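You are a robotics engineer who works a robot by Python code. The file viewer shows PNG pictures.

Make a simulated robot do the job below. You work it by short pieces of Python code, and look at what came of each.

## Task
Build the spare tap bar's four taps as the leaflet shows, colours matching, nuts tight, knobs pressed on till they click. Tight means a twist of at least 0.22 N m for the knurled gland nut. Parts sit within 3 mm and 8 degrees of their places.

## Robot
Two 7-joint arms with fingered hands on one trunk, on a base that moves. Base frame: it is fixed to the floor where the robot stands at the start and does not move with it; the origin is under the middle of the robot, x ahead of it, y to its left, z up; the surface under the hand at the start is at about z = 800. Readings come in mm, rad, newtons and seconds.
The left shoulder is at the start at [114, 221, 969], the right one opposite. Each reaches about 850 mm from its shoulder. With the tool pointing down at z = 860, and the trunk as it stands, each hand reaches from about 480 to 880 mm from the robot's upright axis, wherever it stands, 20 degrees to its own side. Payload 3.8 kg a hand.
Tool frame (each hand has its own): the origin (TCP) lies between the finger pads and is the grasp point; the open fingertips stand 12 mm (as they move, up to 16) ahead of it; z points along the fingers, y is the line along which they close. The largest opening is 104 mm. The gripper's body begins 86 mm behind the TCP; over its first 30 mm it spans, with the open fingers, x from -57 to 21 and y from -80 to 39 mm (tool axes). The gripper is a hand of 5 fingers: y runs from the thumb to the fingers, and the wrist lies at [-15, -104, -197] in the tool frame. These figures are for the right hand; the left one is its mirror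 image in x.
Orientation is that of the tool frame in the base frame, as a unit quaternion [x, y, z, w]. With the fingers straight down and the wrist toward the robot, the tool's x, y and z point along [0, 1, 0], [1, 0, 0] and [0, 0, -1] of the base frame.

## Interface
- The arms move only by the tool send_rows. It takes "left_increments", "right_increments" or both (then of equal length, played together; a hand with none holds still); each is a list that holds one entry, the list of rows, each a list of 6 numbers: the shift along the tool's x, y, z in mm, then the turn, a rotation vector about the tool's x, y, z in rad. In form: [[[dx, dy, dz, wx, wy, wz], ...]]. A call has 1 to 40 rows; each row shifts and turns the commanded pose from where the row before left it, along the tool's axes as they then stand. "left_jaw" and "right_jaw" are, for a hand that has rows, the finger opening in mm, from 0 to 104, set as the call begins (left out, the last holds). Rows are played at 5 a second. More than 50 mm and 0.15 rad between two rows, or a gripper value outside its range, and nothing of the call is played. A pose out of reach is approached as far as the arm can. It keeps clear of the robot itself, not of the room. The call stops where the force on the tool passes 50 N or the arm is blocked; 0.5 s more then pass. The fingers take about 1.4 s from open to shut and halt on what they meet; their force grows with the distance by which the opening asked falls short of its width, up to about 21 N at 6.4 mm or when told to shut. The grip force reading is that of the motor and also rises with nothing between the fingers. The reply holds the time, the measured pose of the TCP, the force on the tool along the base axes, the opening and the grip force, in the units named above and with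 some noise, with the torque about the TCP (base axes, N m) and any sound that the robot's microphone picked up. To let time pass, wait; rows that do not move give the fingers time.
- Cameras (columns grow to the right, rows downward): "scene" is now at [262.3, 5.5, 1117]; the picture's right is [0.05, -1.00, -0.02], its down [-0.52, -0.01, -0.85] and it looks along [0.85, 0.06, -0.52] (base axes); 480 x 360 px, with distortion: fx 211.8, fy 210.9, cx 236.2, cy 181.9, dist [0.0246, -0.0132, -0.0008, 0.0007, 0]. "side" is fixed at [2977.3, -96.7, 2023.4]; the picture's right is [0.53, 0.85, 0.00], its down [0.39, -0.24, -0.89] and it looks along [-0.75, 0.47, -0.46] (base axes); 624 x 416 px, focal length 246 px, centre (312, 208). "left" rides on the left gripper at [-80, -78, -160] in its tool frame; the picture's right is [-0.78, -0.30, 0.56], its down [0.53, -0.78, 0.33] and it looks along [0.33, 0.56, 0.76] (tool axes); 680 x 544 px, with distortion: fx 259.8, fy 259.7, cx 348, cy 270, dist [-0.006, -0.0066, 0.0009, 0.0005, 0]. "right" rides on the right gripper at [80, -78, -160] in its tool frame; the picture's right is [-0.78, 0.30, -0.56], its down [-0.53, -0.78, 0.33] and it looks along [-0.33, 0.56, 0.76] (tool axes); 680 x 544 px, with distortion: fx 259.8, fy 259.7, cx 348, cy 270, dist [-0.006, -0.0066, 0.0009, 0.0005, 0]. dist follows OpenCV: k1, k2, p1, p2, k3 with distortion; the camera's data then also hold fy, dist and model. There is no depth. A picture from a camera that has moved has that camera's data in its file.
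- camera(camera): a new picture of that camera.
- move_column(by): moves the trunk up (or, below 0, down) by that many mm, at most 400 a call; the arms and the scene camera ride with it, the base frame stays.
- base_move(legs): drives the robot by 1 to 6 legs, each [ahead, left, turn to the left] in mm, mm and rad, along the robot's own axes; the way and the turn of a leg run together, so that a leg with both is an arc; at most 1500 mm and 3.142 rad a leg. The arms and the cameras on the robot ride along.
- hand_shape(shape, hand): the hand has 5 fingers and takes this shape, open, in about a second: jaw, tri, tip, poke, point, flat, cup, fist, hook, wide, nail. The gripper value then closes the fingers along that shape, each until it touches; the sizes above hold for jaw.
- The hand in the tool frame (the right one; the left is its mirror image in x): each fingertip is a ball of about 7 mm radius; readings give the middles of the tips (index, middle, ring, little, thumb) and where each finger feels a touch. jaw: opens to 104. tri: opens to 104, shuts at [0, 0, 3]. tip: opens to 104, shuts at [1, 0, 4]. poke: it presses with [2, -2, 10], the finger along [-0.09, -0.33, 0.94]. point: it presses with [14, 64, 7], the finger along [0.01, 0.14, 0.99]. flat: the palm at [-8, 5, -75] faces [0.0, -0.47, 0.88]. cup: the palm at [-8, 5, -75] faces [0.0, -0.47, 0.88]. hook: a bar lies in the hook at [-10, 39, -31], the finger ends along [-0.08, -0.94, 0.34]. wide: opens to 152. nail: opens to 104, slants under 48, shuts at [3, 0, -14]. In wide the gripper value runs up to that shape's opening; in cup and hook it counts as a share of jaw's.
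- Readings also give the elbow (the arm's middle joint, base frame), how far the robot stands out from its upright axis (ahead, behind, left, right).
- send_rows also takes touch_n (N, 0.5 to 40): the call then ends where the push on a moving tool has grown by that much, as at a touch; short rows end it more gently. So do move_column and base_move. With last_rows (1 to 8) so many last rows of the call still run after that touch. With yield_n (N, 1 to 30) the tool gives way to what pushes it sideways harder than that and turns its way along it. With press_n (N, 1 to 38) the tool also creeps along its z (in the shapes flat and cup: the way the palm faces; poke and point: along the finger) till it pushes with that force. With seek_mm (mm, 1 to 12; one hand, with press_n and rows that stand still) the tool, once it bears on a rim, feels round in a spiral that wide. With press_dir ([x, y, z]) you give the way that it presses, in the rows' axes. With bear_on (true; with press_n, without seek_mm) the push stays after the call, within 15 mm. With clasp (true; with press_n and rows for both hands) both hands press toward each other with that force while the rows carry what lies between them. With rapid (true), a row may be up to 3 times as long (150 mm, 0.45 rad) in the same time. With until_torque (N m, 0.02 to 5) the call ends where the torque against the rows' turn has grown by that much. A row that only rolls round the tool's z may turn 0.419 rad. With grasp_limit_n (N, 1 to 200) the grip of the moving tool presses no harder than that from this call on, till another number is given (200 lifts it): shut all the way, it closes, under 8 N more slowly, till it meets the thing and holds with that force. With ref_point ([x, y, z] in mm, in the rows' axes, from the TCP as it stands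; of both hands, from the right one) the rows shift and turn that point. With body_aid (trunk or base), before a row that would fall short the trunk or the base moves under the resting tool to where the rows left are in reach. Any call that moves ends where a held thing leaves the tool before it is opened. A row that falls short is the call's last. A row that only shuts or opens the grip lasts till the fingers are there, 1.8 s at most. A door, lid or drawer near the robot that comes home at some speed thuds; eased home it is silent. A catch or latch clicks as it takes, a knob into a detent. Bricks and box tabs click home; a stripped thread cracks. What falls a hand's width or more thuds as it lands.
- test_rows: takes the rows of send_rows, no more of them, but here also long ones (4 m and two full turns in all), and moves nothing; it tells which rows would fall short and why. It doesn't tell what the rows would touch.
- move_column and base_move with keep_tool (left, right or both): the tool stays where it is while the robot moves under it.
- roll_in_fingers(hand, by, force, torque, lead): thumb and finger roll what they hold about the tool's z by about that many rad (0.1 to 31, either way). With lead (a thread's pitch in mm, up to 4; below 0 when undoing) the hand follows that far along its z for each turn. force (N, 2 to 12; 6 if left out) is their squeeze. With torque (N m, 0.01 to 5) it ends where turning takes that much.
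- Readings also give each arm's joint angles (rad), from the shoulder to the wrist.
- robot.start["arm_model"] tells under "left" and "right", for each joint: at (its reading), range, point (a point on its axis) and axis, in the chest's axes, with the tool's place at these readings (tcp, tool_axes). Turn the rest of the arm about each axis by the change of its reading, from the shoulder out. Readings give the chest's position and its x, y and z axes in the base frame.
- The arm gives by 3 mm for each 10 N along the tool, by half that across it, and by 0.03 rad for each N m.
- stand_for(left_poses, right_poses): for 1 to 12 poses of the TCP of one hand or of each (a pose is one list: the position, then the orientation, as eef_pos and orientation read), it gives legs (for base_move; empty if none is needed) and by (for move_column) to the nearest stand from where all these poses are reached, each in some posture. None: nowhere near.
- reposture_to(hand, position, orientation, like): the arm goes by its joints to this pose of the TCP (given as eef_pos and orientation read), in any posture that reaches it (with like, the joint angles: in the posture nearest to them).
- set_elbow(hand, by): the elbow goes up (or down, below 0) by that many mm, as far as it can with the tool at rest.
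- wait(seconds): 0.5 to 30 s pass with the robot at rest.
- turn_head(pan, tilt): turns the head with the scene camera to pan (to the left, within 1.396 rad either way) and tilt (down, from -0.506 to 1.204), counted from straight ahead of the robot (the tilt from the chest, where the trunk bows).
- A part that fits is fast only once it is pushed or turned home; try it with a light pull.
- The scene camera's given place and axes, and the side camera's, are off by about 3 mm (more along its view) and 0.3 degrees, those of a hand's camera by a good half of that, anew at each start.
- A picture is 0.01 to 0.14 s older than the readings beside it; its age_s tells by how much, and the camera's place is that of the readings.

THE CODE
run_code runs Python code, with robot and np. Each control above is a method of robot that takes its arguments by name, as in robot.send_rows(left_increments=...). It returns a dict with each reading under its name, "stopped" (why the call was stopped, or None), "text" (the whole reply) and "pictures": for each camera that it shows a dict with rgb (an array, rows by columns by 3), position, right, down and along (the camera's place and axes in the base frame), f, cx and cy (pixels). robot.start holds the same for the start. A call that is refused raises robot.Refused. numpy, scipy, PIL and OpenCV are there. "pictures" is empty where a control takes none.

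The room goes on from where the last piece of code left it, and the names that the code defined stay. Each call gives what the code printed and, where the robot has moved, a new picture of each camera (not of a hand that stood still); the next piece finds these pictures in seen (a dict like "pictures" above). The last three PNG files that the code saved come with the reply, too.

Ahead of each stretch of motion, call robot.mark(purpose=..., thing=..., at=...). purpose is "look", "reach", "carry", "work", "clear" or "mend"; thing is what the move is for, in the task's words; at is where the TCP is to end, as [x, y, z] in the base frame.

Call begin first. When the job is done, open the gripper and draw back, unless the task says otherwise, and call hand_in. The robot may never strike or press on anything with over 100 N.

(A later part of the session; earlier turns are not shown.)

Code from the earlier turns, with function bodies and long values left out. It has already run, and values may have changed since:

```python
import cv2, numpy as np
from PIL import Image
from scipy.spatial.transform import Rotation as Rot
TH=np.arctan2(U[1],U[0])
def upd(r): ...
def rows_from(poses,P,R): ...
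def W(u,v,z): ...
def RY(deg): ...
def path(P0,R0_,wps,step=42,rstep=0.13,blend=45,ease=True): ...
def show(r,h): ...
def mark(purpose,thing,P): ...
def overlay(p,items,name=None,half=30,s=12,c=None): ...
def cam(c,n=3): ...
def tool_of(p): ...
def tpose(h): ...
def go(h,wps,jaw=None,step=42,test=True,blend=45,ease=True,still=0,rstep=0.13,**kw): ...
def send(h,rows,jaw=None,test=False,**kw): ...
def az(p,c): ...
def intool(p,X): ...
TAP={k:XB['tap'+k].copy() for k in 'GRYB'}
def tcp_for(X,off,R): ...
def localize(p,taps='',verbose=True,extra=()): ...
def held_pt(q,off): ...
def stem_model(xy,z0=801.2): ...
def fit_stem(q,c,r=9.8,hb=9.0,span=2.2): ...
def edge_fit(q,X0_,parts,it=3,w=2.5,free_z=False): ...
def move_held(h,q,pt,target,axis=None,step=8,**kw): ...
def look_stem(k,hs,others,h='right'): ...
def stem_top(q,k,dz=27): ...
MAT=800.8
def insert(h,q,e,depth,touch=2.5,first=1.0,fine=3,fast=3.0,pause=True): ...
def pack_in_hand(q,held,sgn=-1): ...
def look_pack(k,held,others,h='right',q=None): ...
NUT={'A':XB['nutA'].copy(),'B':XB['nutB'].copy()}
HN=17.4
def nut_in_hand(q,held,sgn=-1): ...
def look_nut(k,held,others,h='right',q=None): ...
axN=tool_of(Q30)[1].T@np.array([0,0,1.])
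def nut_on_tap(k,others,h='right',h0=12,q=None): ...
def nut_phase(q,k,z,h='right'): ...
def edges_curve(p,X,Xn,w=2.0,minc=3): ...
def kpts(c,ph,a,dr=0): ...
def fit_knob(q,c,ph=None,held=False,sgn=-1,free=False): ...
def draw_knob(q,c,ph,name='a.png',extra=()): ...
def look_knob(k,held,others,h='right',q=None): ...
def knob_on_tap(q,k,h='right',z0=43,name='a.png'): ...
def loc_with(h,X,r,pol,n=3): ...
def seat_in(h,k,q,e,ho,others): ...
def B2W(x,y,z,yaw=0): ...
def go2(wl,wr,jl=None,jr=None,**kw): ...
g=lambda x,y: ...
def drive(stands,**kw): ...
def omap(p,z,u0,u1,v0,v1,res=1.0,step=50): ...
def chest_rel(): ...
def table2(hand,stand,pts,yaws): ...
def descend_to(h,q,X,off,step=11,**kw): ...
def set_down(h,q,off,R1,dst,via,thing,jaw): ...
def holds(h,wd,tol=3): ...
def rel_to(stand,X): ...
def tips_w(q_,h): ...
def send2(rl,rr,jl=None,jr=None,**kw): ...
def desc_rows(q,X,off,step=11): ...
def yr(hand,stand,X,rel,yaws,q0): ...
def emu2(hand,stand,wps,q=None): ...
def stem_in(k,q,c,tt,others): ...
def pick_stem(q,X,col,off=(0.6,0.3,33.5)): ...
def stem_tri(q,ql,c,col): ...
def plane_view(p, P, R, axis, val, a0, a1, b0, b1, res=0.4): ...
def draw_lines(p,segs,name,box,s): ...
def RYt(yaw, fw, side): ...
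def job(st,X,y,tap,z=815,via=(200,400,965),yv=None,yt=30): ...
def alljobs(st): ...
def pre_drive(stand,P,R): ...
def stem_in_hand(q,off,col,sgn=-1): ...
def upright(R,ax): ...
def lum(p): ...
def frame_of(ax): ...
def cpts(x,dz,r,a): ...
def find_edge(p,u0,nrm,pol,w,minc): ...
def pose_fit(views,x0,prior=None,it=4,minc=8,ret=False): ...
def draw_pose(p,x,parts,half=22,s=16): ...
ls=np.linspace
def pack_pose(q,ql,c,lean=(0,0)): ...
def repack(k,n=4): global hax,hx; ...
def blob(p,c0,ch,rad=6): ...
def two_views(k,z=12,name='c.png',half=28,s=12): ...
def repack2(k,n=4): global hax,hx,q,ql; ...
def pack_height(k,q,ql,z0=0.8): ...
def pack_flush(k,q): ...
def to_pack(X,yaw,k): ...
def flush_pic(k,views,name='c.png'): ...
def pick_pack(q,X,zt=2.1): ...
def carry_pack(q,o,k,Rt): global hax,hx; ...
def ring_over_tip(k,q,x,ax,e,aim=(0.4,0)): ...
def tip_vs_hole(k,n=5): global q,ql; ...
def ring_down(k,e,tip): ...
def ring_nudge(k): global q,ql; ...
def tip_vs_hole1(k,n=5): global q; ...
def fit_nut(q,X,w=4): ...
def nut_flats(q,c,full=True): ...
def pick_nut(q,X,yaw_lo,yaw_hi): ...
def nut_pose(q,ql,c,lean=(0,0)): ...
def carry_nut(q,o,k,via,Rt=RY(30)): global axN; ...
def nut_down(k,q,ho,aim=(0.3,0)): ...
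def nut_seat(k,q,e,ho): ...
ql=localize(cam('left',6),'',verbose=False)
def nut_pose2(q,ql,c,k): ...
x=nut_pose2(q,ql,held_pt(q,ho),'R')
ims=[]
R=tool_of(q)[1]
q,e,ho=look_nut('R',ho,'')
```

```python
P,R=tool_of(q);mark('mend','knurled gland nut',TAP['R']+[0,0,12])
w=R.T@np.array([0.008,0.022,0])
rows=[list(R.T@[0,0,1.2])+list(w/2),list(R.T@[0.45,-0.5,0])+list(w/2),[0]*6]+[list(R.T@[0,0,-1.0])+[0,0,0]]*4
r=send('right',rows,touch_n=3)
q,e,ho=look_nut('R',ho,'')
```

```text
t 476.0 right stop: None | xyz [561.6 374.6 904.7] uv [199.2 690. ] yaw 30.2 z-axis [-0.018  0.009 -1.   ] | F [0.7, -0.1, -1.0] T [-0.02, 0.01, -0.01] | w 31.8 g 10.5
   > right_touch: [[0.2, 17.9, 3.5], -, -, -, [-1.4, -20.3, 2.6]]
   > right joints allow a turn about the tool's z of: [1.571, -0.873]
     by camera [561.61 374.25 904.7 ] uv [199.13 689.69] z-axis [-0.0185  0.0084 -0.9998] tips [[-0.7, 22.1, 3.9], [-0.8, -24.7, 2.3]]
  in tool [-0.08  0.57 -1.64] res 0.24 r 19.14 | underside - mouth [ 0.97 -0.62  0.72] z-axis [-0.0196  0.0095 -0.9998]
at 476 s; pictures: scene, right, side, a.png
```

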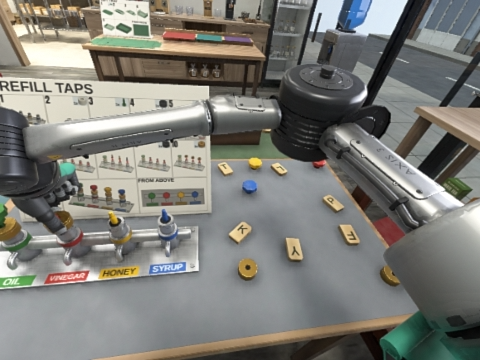

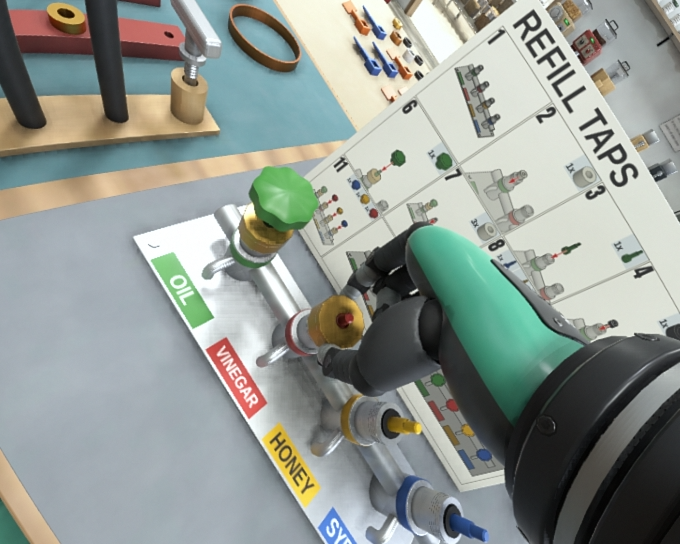

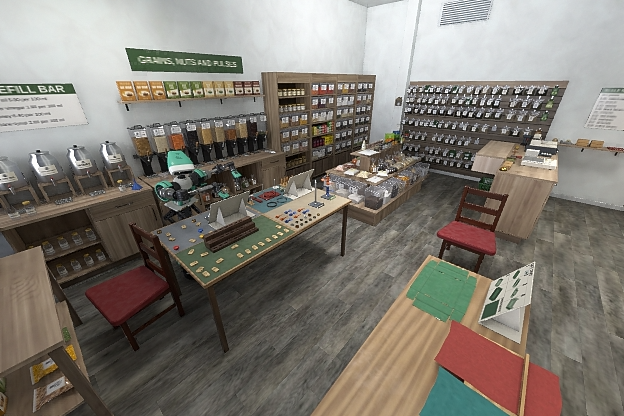

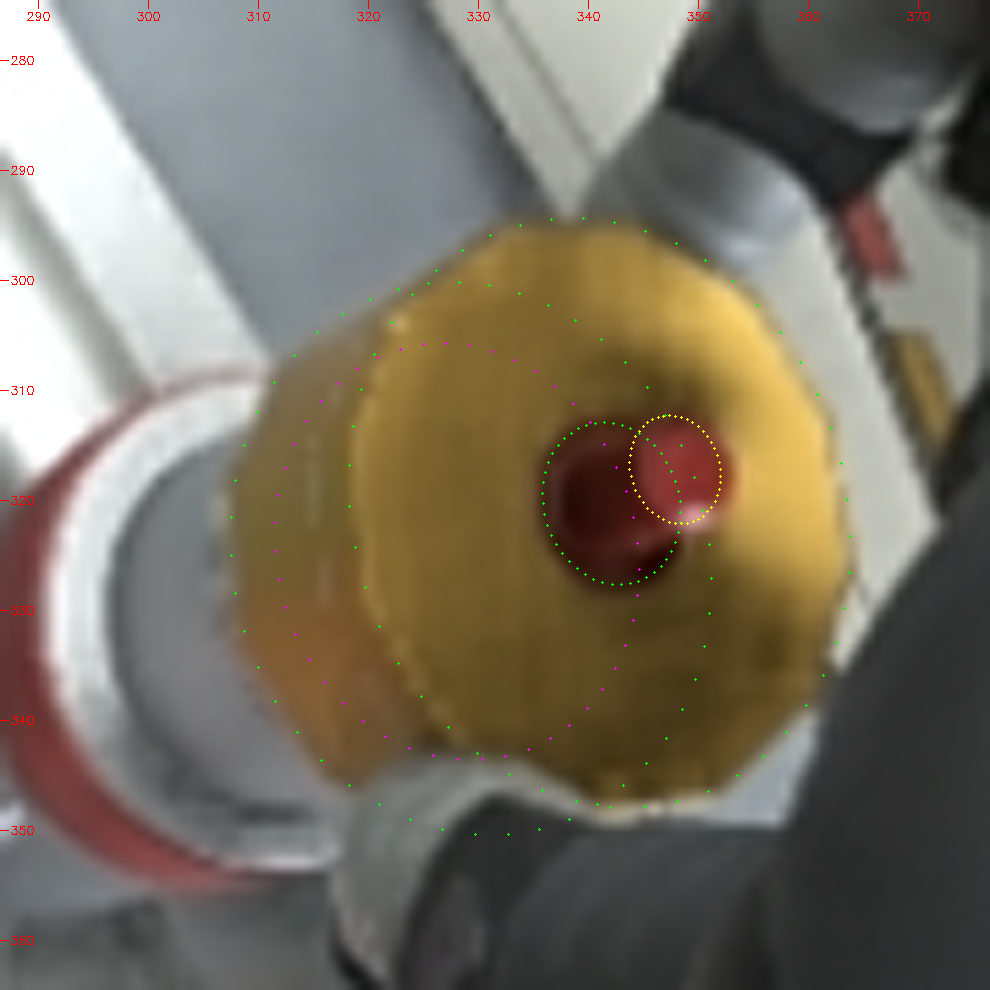

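```python
mark('carry','knurled gland nut',TAP['R']+[0,0,11])
P,R=tool_of(q);a=R@axN;w=np.cross(a,[0,0,1.]);b=held_pt(q,ho)-a*HN;eb=b-TAP['R'];print(a,eb)
Rd=Rot.from_rotvec(w).as_matrix();tg=b+np.r_[-0.8*eb[:2],0]
poses=[(tg+Rd@(P-b),Rd@R)]*2+[(tg-[0,0,z]+Rd@(P-b),Rd@R) for z in (1,2,3,4,5,6,7,8)]
r=send('right',rows_from(poses,P,R),touch_n=3)
q,e,ho=look_nut('R',ho,'')
```

```text
[ 0.02181719 -0.01046507  0.9997072 ] [ 0.58573755 -0.43319919  0.72812206]
t 478.2 right stop: None | xyz [561.4 375.7 898.8] uv [199.3 691.1] yaw 30.3 z-axis [ 0.006 -0.002 -1.   ] | F [-0.7, -0.7, 2.0] T [0.0, -0.01, 0.0] | w 30.9 g 10.2
   > right_touch: [[-1.6, 18.4, 4.2], -, -, -, [-0.1, -18.8, 3.4]]
   > right joints allow a turn about the tool's z of: [1.396, -0.873]
     by camera [561.8  373.69 898.31] uv [199.15 689.1 ] z-axis [ 0.007  -0.0024 -1.    ] tips [[-1.0, 23.2, 4.0], [-0.1, -24.1, 3.3]]
  in tool [-0.48  1.73 -1.64] res 0.22 r 19.30 | underside - mouth [ 1.46  0.37 -6.12] z-axis [ 0.0054 -0.0033 -1.    ]
at 478 s; pictures: scene, right, side, a.png
```

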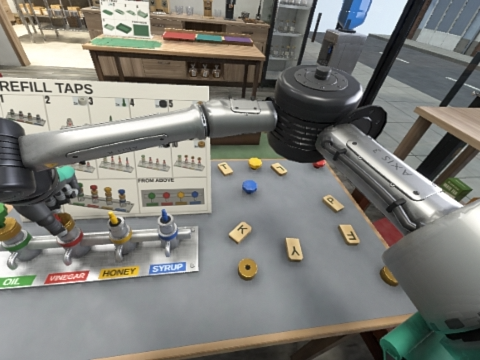

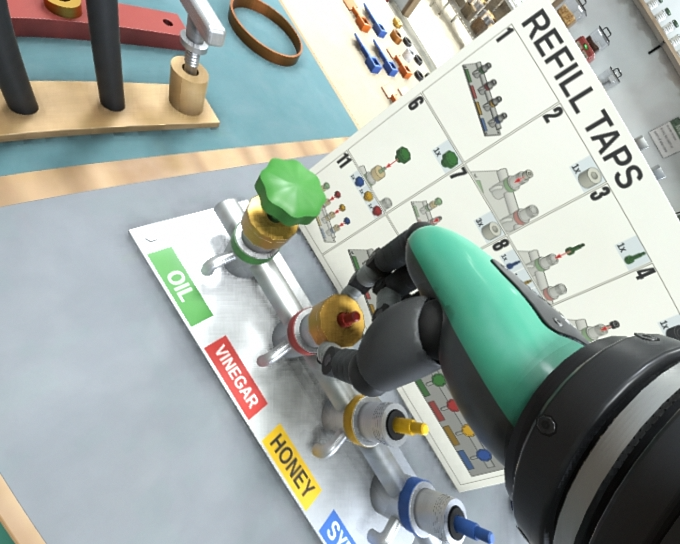

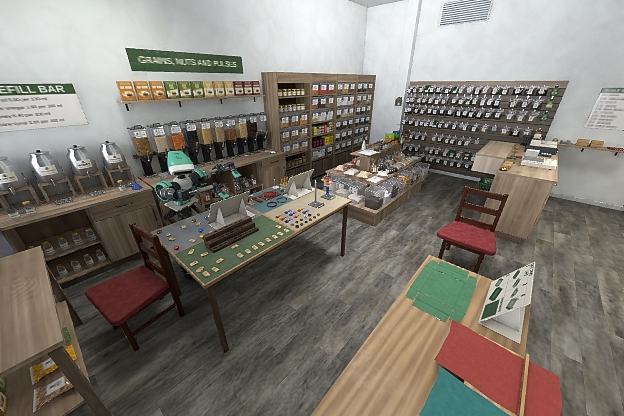

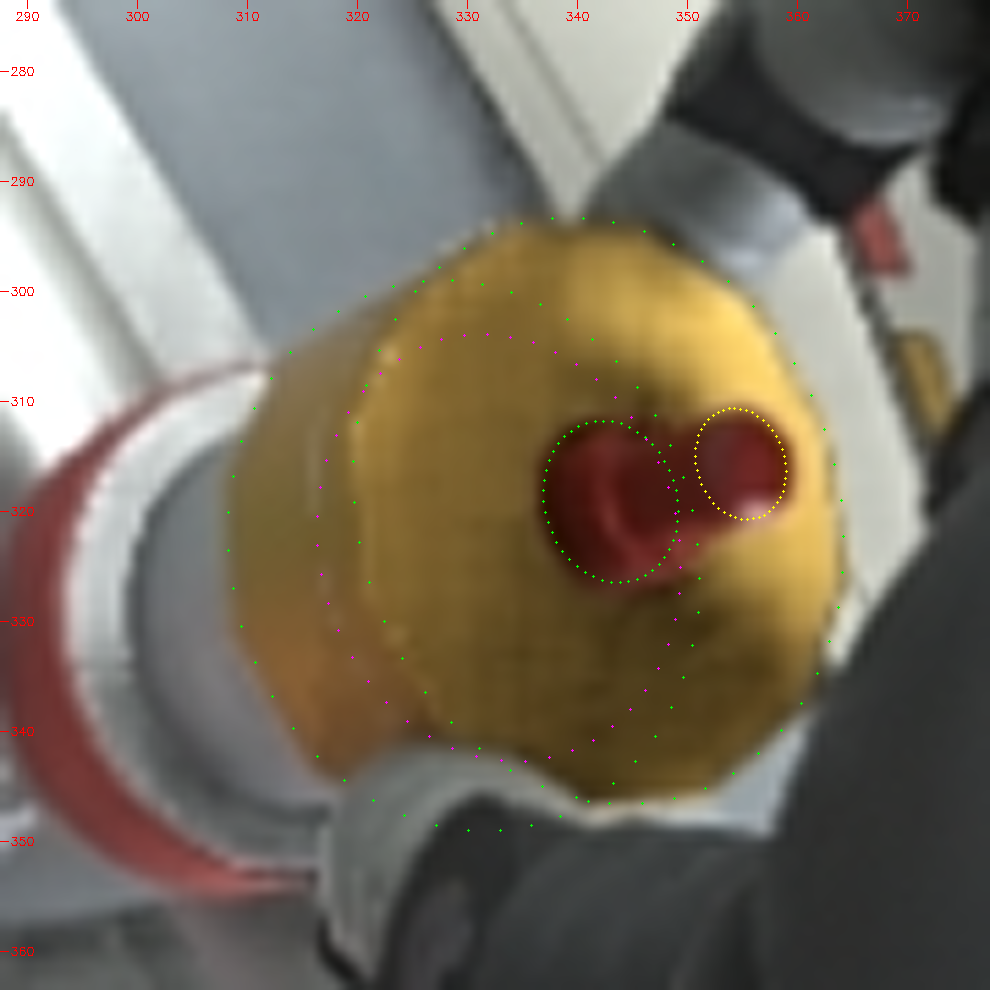

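```python
q,z0=nut_on_tap('R','',h0=13)
o=intool(q,TAP['R']+[0,0,z0]);print(o)
def roll(k,by,**kw):
    mark('work','knurled gland nut',TAP[k]+[0,0,4])
    r=upd(robot.roll_in_fingers(hand='right',by=by,force=6,lead=2,**kw));show(r,'right');return r
if np.linalg.norm(o[:2])<1.8:
    r=roll('R',17.0)
    q,z=nut_on_tap('R','',h0=z0-5.2)
```

```text
nut top above mouth 13.18 in tool [ 0.32  0.46 -3.54]
[ 0.31536507  0.45685519 -3.53634246]
t 548.8 right stop: None | xyz [558.2 374.  893. ] uv [195.8 690.4] yaw 19.8 z-axis [ 0.006 -0.01  -1.   ] | F [0.1, 0.3, -0.8] T [0.0, -0.03, 0.02] | w 46.5 g 0.0
   > left_mean force: [-0.15, -0.14, 0.22]
   > right_mean force: [0.0, -0.19, -0.13]
   > fingers rolled: 17.0
   > strokes: 26
  nut top above mouth 6.64 in tool [-0.92  3.91 -3.15]
at 549 s; pictures: scene, right, side, a.png
```

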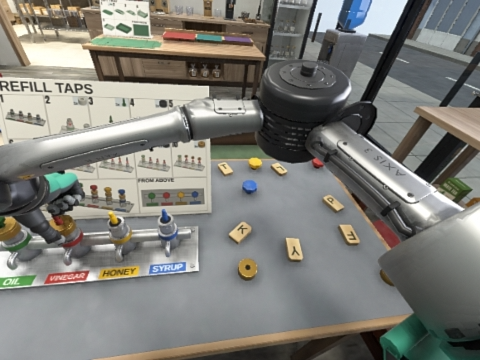

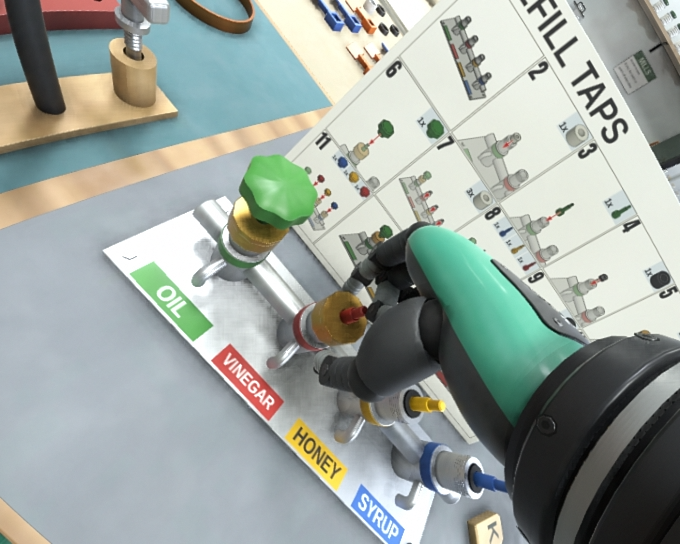

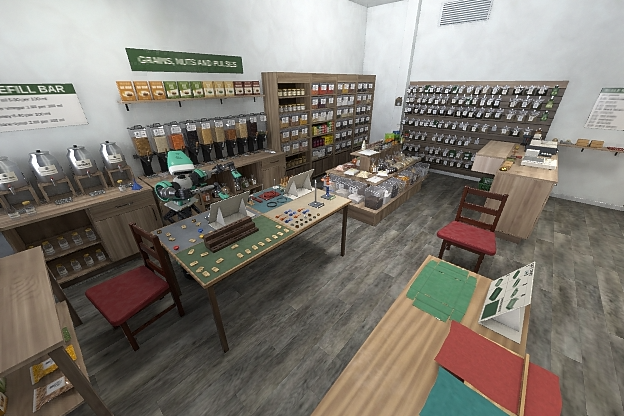

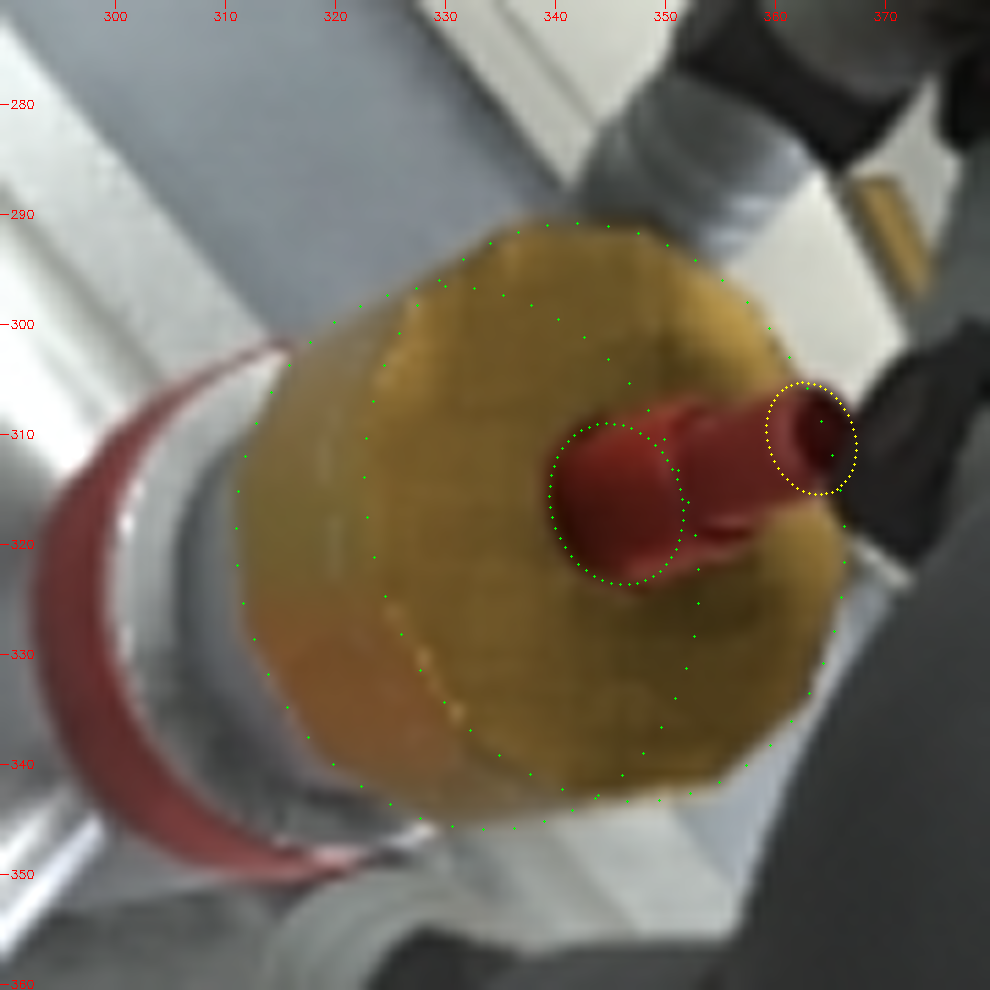

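```python
def tighten(k,q,z,lo=18,hi=48):
    P,R=tool_of(q);y0=np.degrees(np.arctan2(R[1,1],R[0,1])-TH);fl=(nut_phase(q,k,z)+15-np.degrees(TH))%30
    y=[y for y in fl+30*np.arange(-3,4) if lo<=y<hi][0];print('  flats',fl,'yaw',y0,'->',y)
    R1=RY(y);tgt=tcp_for(TAP[k]+[0,0,z],[0,0,-3.6],R1);mark('work','knurled gland nut',tgt)
    r=send('right',rows_from(path(P,R,[(tgt,R1)],step=5,rstep=0.14,ease=False),P,R),jaw=50,test=True)
    q,z=nut_on_tap(k,'',h0=z);o=intool(q,TAP[k]+[0,0,z])
    if np.linalg.norm(o[:2])>1.6:
        send('right',[[o[0]*0.7,o[1]*0.7,0,0,0,0]]);q,z=nut_on_tap(k,'',h0=z);o=intool(q,TAP[k]+[0,0,z])
    ph0=nut_phase(q,k,z)
    r=send('right',[[0]*6],jaw=0,grasp_limit_n=200)
    r=send('right',[[0,0,0,0,0,0.03]]*36,until_torque=0.3,ref_point=[float(o[0]),float(o[1]),0])
    ts=np.array([robot.camera(camera='right')['right_ft_torque'] for i in range(6)]);print('  held torque',np.round(ts.mean(0),3),np.round(ts.std(0),3))
    q,z=nut_on_tap(k,'',h0=z);print('  phase',ph0,'->',nut_phase(q,k,z))
    return q,z,r
q,z,r=tighten('R',q,z)
```

```text
flats 19.04490169804234 yaw 19.907083039713637 -> 19.04490169804234
t 549.5 right stop: None | xyz [561.9 374.8 891.5] uv [199.6 690.1] yaw 18.9 z-axis [ 0.003  0.005 -1.   ] | F [0.3, 0.2, -0.1] T [0.0, 0.0, 0.01] | w 49.1 g 0.1
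   > right joints allow a turn about the tool's z of: [1.222, -1.047]
     by camera [561.53 374.62 891.01] uv [199.16 690.07] z-axis [ 0.0018  0.005  -1.    ] tips [[-0.4, 32.0, 4.1], [-0.7, -33.4, 3.6]]
  nut top above mouth 6.87 in tool [ 0.19  0.64 -4.77]
t 551.0 right stop: None | xyz [561.4 375.1 891.4] uv [199.2 690.6] yaw 18.9 z-axis [ 0.003  0.005 -1.   ] | F [-0.7, 1.4, -0.5] T [-0.03, 0.0, 0.05] | w 32.3 g 21.4
   > left_mean force: [-0.04, -0.03, -0.19]
   > right_mean force: [0.03, 0.11, 0.06]
   > right_touch: [[-1.2, 19.9, 3.5], -, -, -, [-0.5, -19.4, 2.3]]
   > right joints allow a turn about the tool's z of: [1.222, -1.047]
     by camera [561.07 375.   890.91] uv [198.82 690.56] z-axis [ 0.0019  0.0057 -1.    ] tips [[-0.6, 22.5, 2.7], [0.1, -23.5, 2.5]]
t 555.0 right stop: stopped in row 11 (right hand): the torque grew by the amount asked; the commanded pose is now the measured one | xyz [562.  374.4 891.5] uv [199.5 689.7] yaw 2.9 z-axis [ 0.001  0.009 -1.   ] | F [0.2, -2.4, -0.2] T [0.02, -0.04, 0.37] | w 31.7 g 20.9
   > right_touch: [[3.1, 18.8, 3.8], -, -, -, [-1.6, -18.8, 2.2]]
   > right joints allow a turn about the tool's z of: [1.047, -1.396]
   > stopped in row 11 (right hand): the torque grew by the amount asked; the commanded pose is now the measured one
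     by camera [560.7  374.26 889.95] uv [198.26 689.95] z-axis [ 0.0032  0.0077 -1.    ] tips [[3.2, 22.2, 4.3], [-2.8, -24.0, 3.2]]
Traceback (most recent call last):
  File "code175", line 15, in <module>
    q,z,r=tighten('R',q,z)
          ~~~~~~~^^^^^^^^^
  File "code175", line 12, in tighten
    ts=np.array([robot.camera(camera='right')['right_ft_torque'] for i in range(6)]);print('  held torque',np.round(ts.mean(0),3),np.round(ts.std(0),3))
                 ~~~~~~~~~~~~~~~~~~~~~~~~~~~~^^^^^^^^^^^^^^^^^^^
KeyError: 'right_ft_torque'
at 555 s; pictures: scene, right, side, a.png
```

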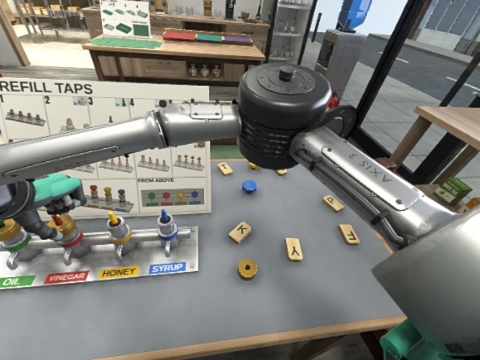

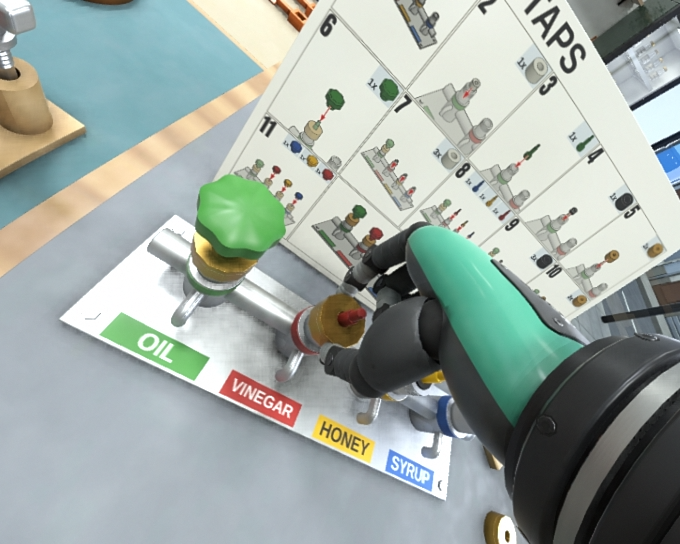

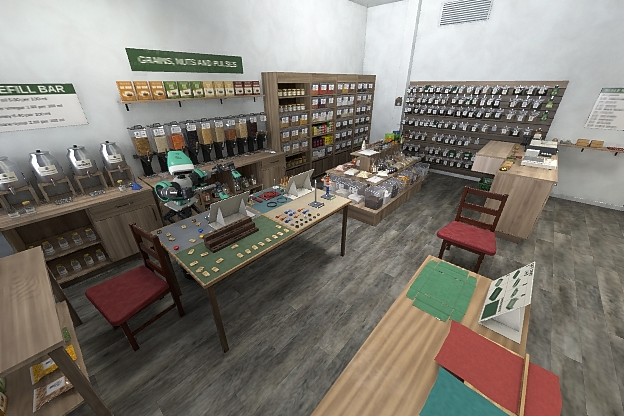

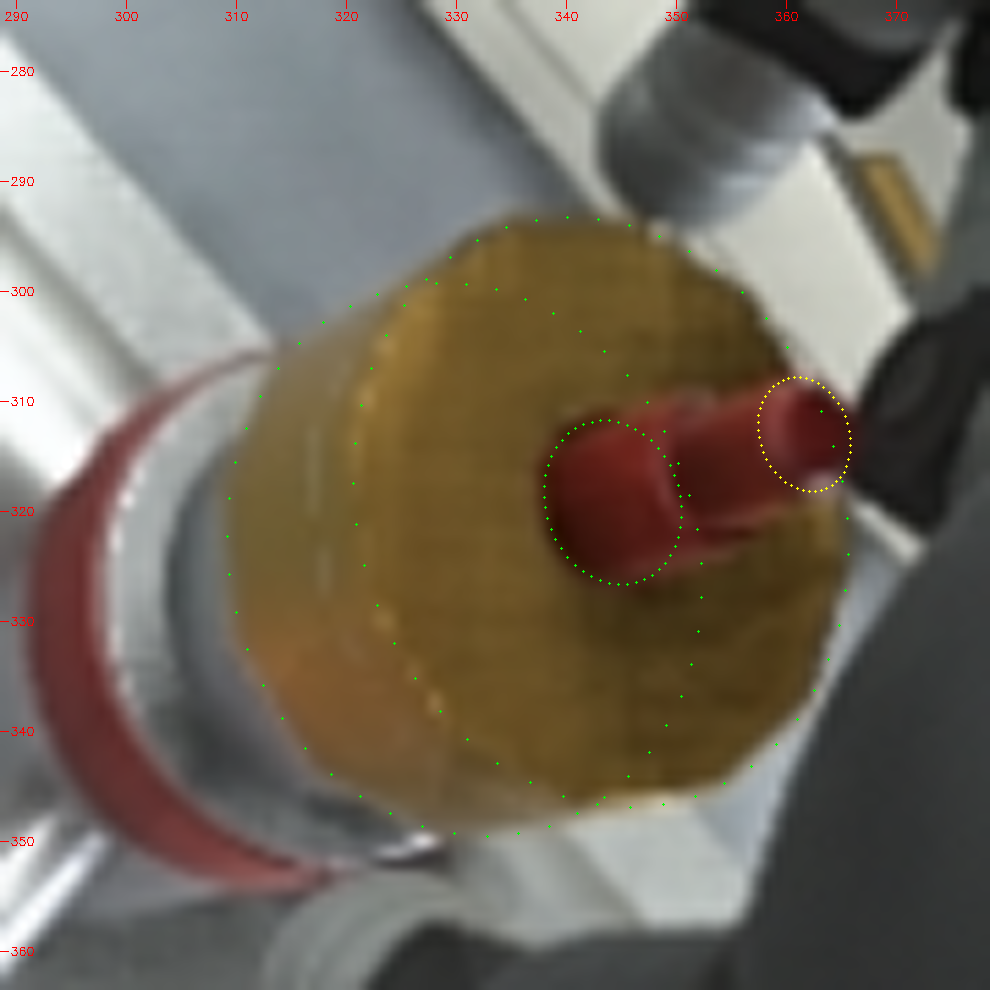

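```python
def tighten(k,q,z,lo=18,hi=48):
    P,R=tool_of(q);y0=np.degrees(np.arctan2(R[1,1],R[0,1])-TH);fl=(nut_phase(q,k,z)+15-np.degrees(TH))%30
    y=[y for y in fl+30*np.arange(-3,4) if lo<=y<hi][0];print('  flats',fl,'yaw',y0,'->',y)
    R1=RY(y);tgt=tcp_for(TAP[k]+[0,0,z],[0,0,-3.6],R1);mark('work','knurled gland nut',tgt)
    r=send('right',rows_from(path(P,R,[(tgt,R1)],step=5,rstep=0.14,ease=False),P,R),jaw=50,test=True)
    q,z=nut_on_tap(k,'',h0=z);o=intool(q,TAP[k]+[0,0,z])
    if np.linalg.norm(o[:2])>1.6:
        send('right',[[o[0]*0.7,o[1]*0.7,0,0,0,0]]);q,z=nut_on_tap(k,'',h0=z);o=intool(q,TAP[k]+[0,0,z])
    ph0=nut_phase(q,k,z)
    r=send('right',[[0]*6],jaw=0,grasp_limit_n=200)
    r=send('right',[[0,0,0,0,0,0.03]]*36,until_torque=0.3,ref_point=[float(o[0]),float(o[1]),0])
    q,z=nut_on_tap(k,'',h0=z);print('  phase',ph0,'->',nut_phase(q,k,z))
    return q,z,r
mark('clear','knurled gland nut',tpose('right')[0])
r=send('right',[[0]*6],jaw=54)
q,z=nut_on_tap('R','',h0=6.6);print('phase',nut_phase(q,'R',z),'was',(19.04-15+np.degrees(TH))%30)
ql=localize(cam('left',4),'',verbose=False)
Image.fromarray(np.hstack([overlay(ql,[(TAP[k]+[0,0,6.6],19.2,(0,255,0)),(TAP[k]+[0,0,6.6-HN],19.2)],half=36,s=9) for k in 'GR'])).save('b.png')
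XN=np.r_[NUT['B'][:2],MAT+HN];Rk=RY(-65);P,R=tpose('right')
w=[(P+[0,0,65],R),(W(190,600,975),RY(5)),(W(160,450,965),RY(-30)),(XN+[0,0,80],Rk),(XN+[0,0,32],Rk)]
mark('reach','knurled gland nut',XN-[0,0,3.4])
r=go('right',w)
q=localize(cam('right',3),'');XN=fit_nut(q,XN);print(nut_flats(q,XN))
```

```text
t 556.5 right stop: None | xyz [562.  375.2 891.2] uv [199.8 690.5] yaw 2.3 z-axis [ 0.003  0.005 -1.   ] | F [-0.2, -0.7, 0.1] T [0.0, 0.03, 0.0] | w 53.6 g 0.0
   > left_mean force: [0.09, -0.09, 0.06]
   > right_mean force: [0.14, -0.83, 0.13]
   > right joints allow a turn about the tool's z of: [1.047, -1.396]
     by camera [561.34 374.74 890.38] uv [199.01 690.24] z-axis [ 0.0028  0.0062 -1.    ] tips [[0.4, 34.0, 4.1], [-0.9, -35.3, 2.5]]
  nut top above mouth 6.60 in tool [-0.22  0.36 -4.79]
phase 17.5 was 20.495098301957658
t 560.2 right stop: None | xyz [581.8  29.4 850.1] uv [120.8 353.2] yaw -64.9 z-axis [ 0.001 -0.004 -1.   ] | F [-0.1, 0.1, -0.1] T [-0.02, 0.0, 0.0] | w 53.5 g 0.0
   > right joints allow a turn about the tool's z of: [3.491, -0.175]
     by camera [580.1   29.12 848.81] uv [119.1  353.46] z-axis [ 0.     -0.0017 -1.    ] tips [[0.4, 34.0, 4.1], [-0.9, -35.3, 2.5]]
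  located with 6 points, med px 0.19 tool shift [1.08 0.82 0.47] z-axis [ 0.0043 -0.0045 -1.    ]
  nut hole [120.44 352.63] r 5.41 res 0.08 | rim [120.42 352.63] r 19.11 res 0.27 in tool [-0.49  1.03 31.09]
28.04490169804234
at 560 s; pictures: scene, right, side, b.png, a.png
```

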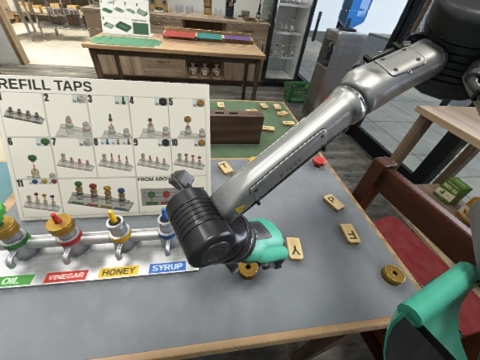

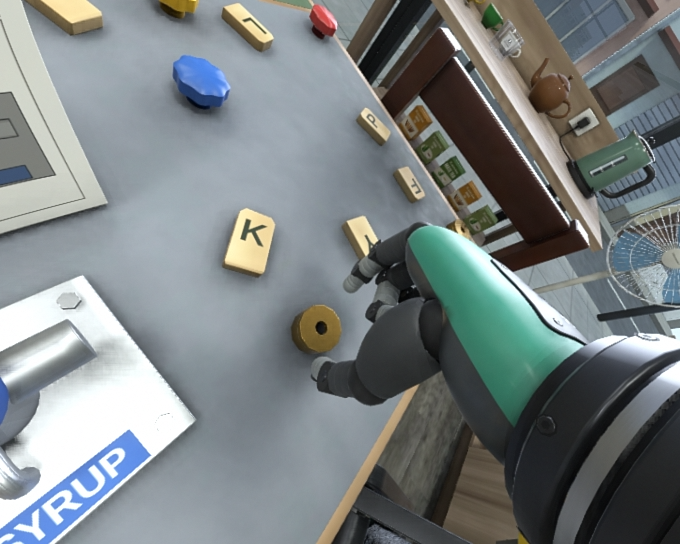

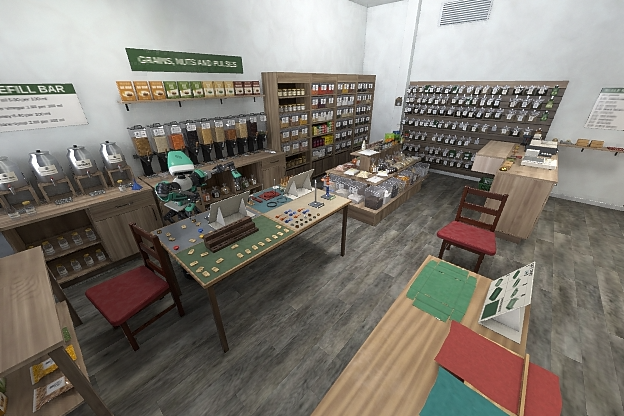

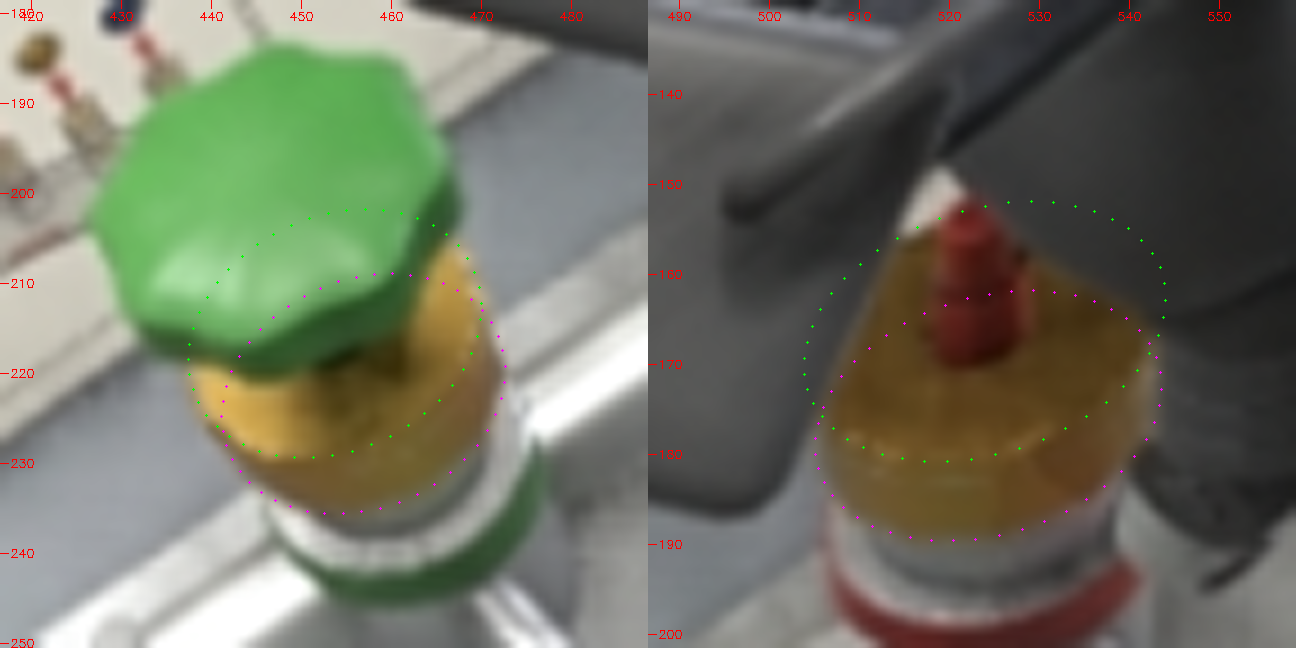

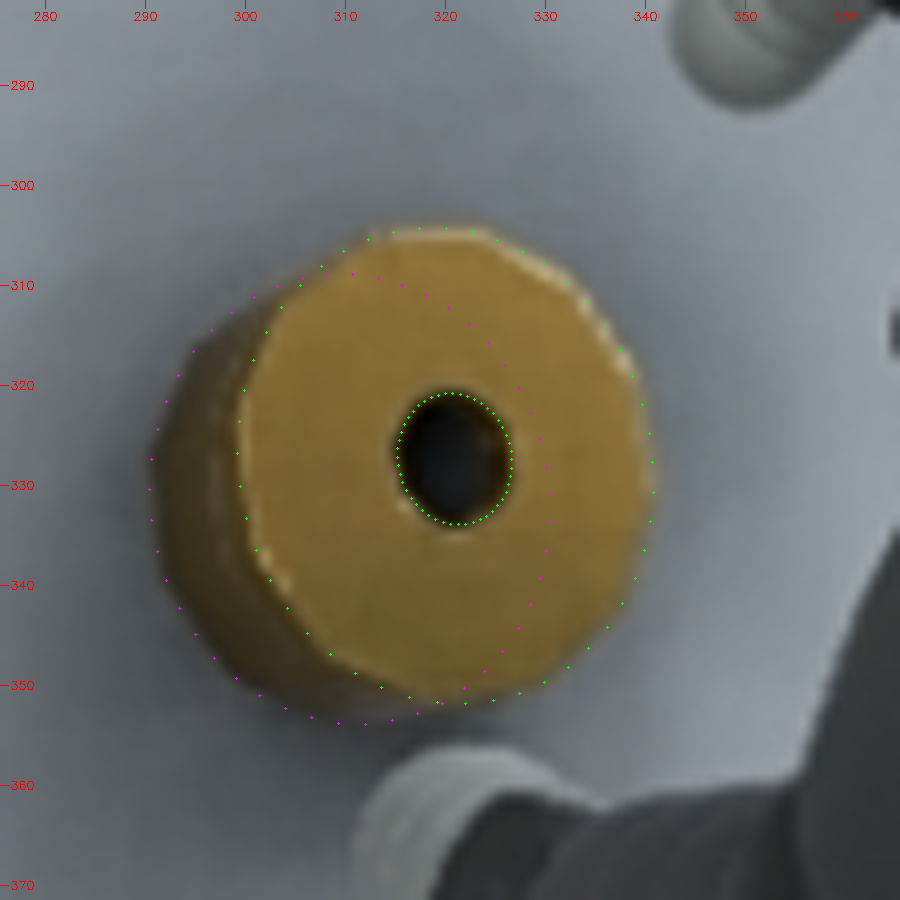

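```python
q,o=pick_nut(q,XN,-80,-58)
```

```text
flats at 28.04490169804234 yaw -61.95509830195766
t 561.5 right stop: None | xyz [580.7  28.2 815.5] uv [119.4 352.4] yaw -62.1 z-axis [ 0.  0. -1.] | F [0.2, -0.7, 0.3] T [0.0, 0.02, -0.01] | w 53.5 g 0.1
   > right joints allow a turn about the tool's z of: [3.665, -0.175]
     by camera [579.65  28.11 815.49] uv [118.39 352.62] z-axis [ 6.e-04  2.e-04 -1.e+00] tips [[0.4, 34.0, 4.1], [-0.9, -35.3, 2.5]]
  nut hole [120.44 352.45] r 5.42 res 0.11 | rim [120.46 352.45] r 19.25 res 0.21 in tool [ 0.61  0.61 -3.11]
t 563.2 right stop: None | xyz [580.8  28.2 815.4] uv [119.5 352.4] yaw -62.1 z-axis [ 0.  0. -1.] | F [1.0, -0.4, 0.0] T [0.02, 0.0, 0.04] | w 31.7 g 10.1
   > left_mean force: [0.01, 0.06, 0.04]
   > right_mean force: [0.13, -0.15, 0.27]
   > right_touch: [[0.6, 16.8, 4.6], -, -, -, [-0.5, -20.5, 3.8]]
   > right joints allow a turn about the tool's z of: [3.665, -0.175]
     by camera [579.77  28.05 815.46] uv [118.48 352.53] z-axis [ 2.e-04  5.e-04 -1.e+00] tips [[1.2, 21.1, 3.4], [0.6, -26.0, 3.3]]
  nut hole [119.88 353.7 ] r 5.48 res 0.08 | rim [119.77 353.73] r 19.21 res 0.26 in tool [ 0.68 -0.88 -3.18]
at 563 s; pictures: scene, right, side, a.png
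```

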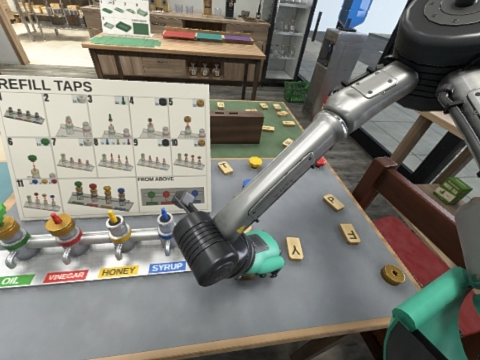

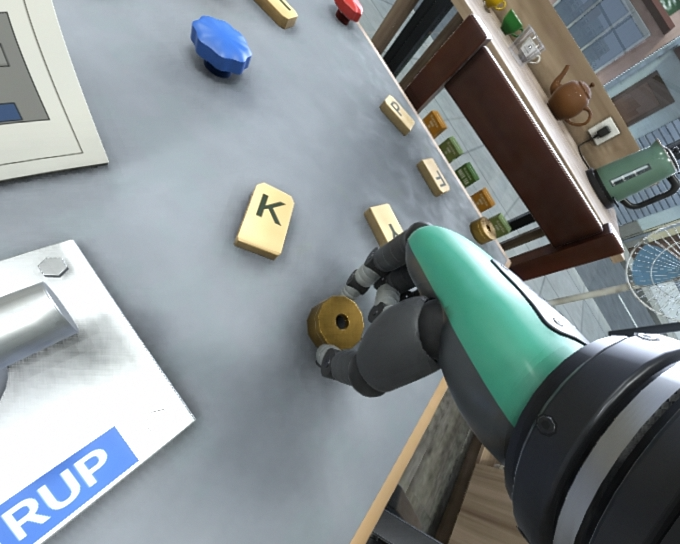

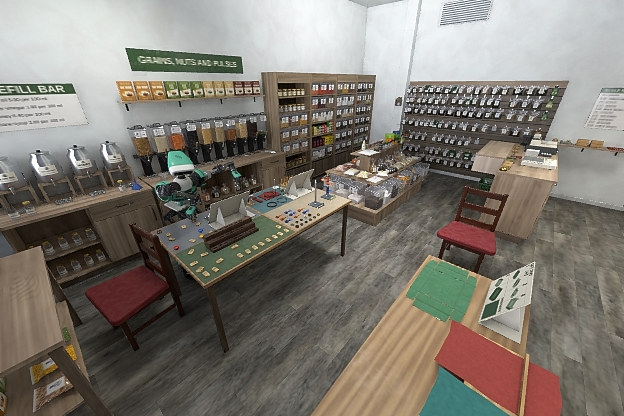

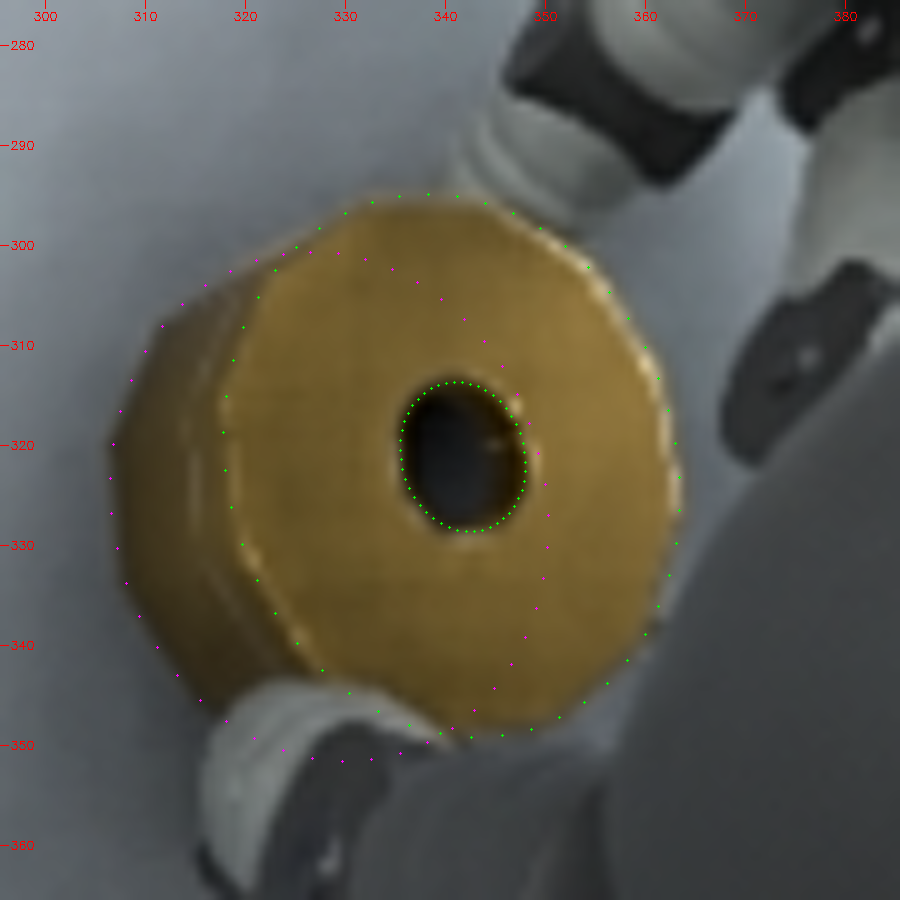

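```python
q,e,ho=carry_nut(q,o,'Y',[(W(155,430,968),RY(-22))])
ql=localize(cam('left',4),'',verbose=False);x,ax=nut_pose(q,ql,held_pt(q,ho));print(x[:3]-HN*ax-TAP['Y'])
```

```text
t 567.1 right stop: None | xyz [590.1 291.3 937. ] uv [203.  602.1] yaw 29.9 z-axis [-0.005  0.004 -1.   ] | F [-0.3, 0.1, -1.1] T [-0.02, 0.02, 0.01] | w 31.5 g 10.5
   > right_touch: [[-1.0, 16.6, 4.1], -, -, -, [-0.7, -20.9, 3.0]]
   > right joints allow a turn about the tool's z of: [5.585, -0.873]
     by camera [590.38 289.63 936.76] uv [202.76 600.38] z-axis [-0.005   0.0021 -1.    ] tips [[-0.5, 21.0, 3.9], [-1.4, -25.6, 3.4]]
  in tool [ 0.09 -1.17 -3.18] res 0.28 r 19.06 | underside - mouth [ 2.27  0.16 34.38] z-axis [-0.0055  0.0014 -1.    ]
  nut top in tool [-0.71 -0.8  -1.73] lean deg [0.2 1. ] res 0.30 164
[ 3.01961343 -0.42544884 32.92876492]
at 567 s; pictures: scene, right, side, a.png, c.png
```

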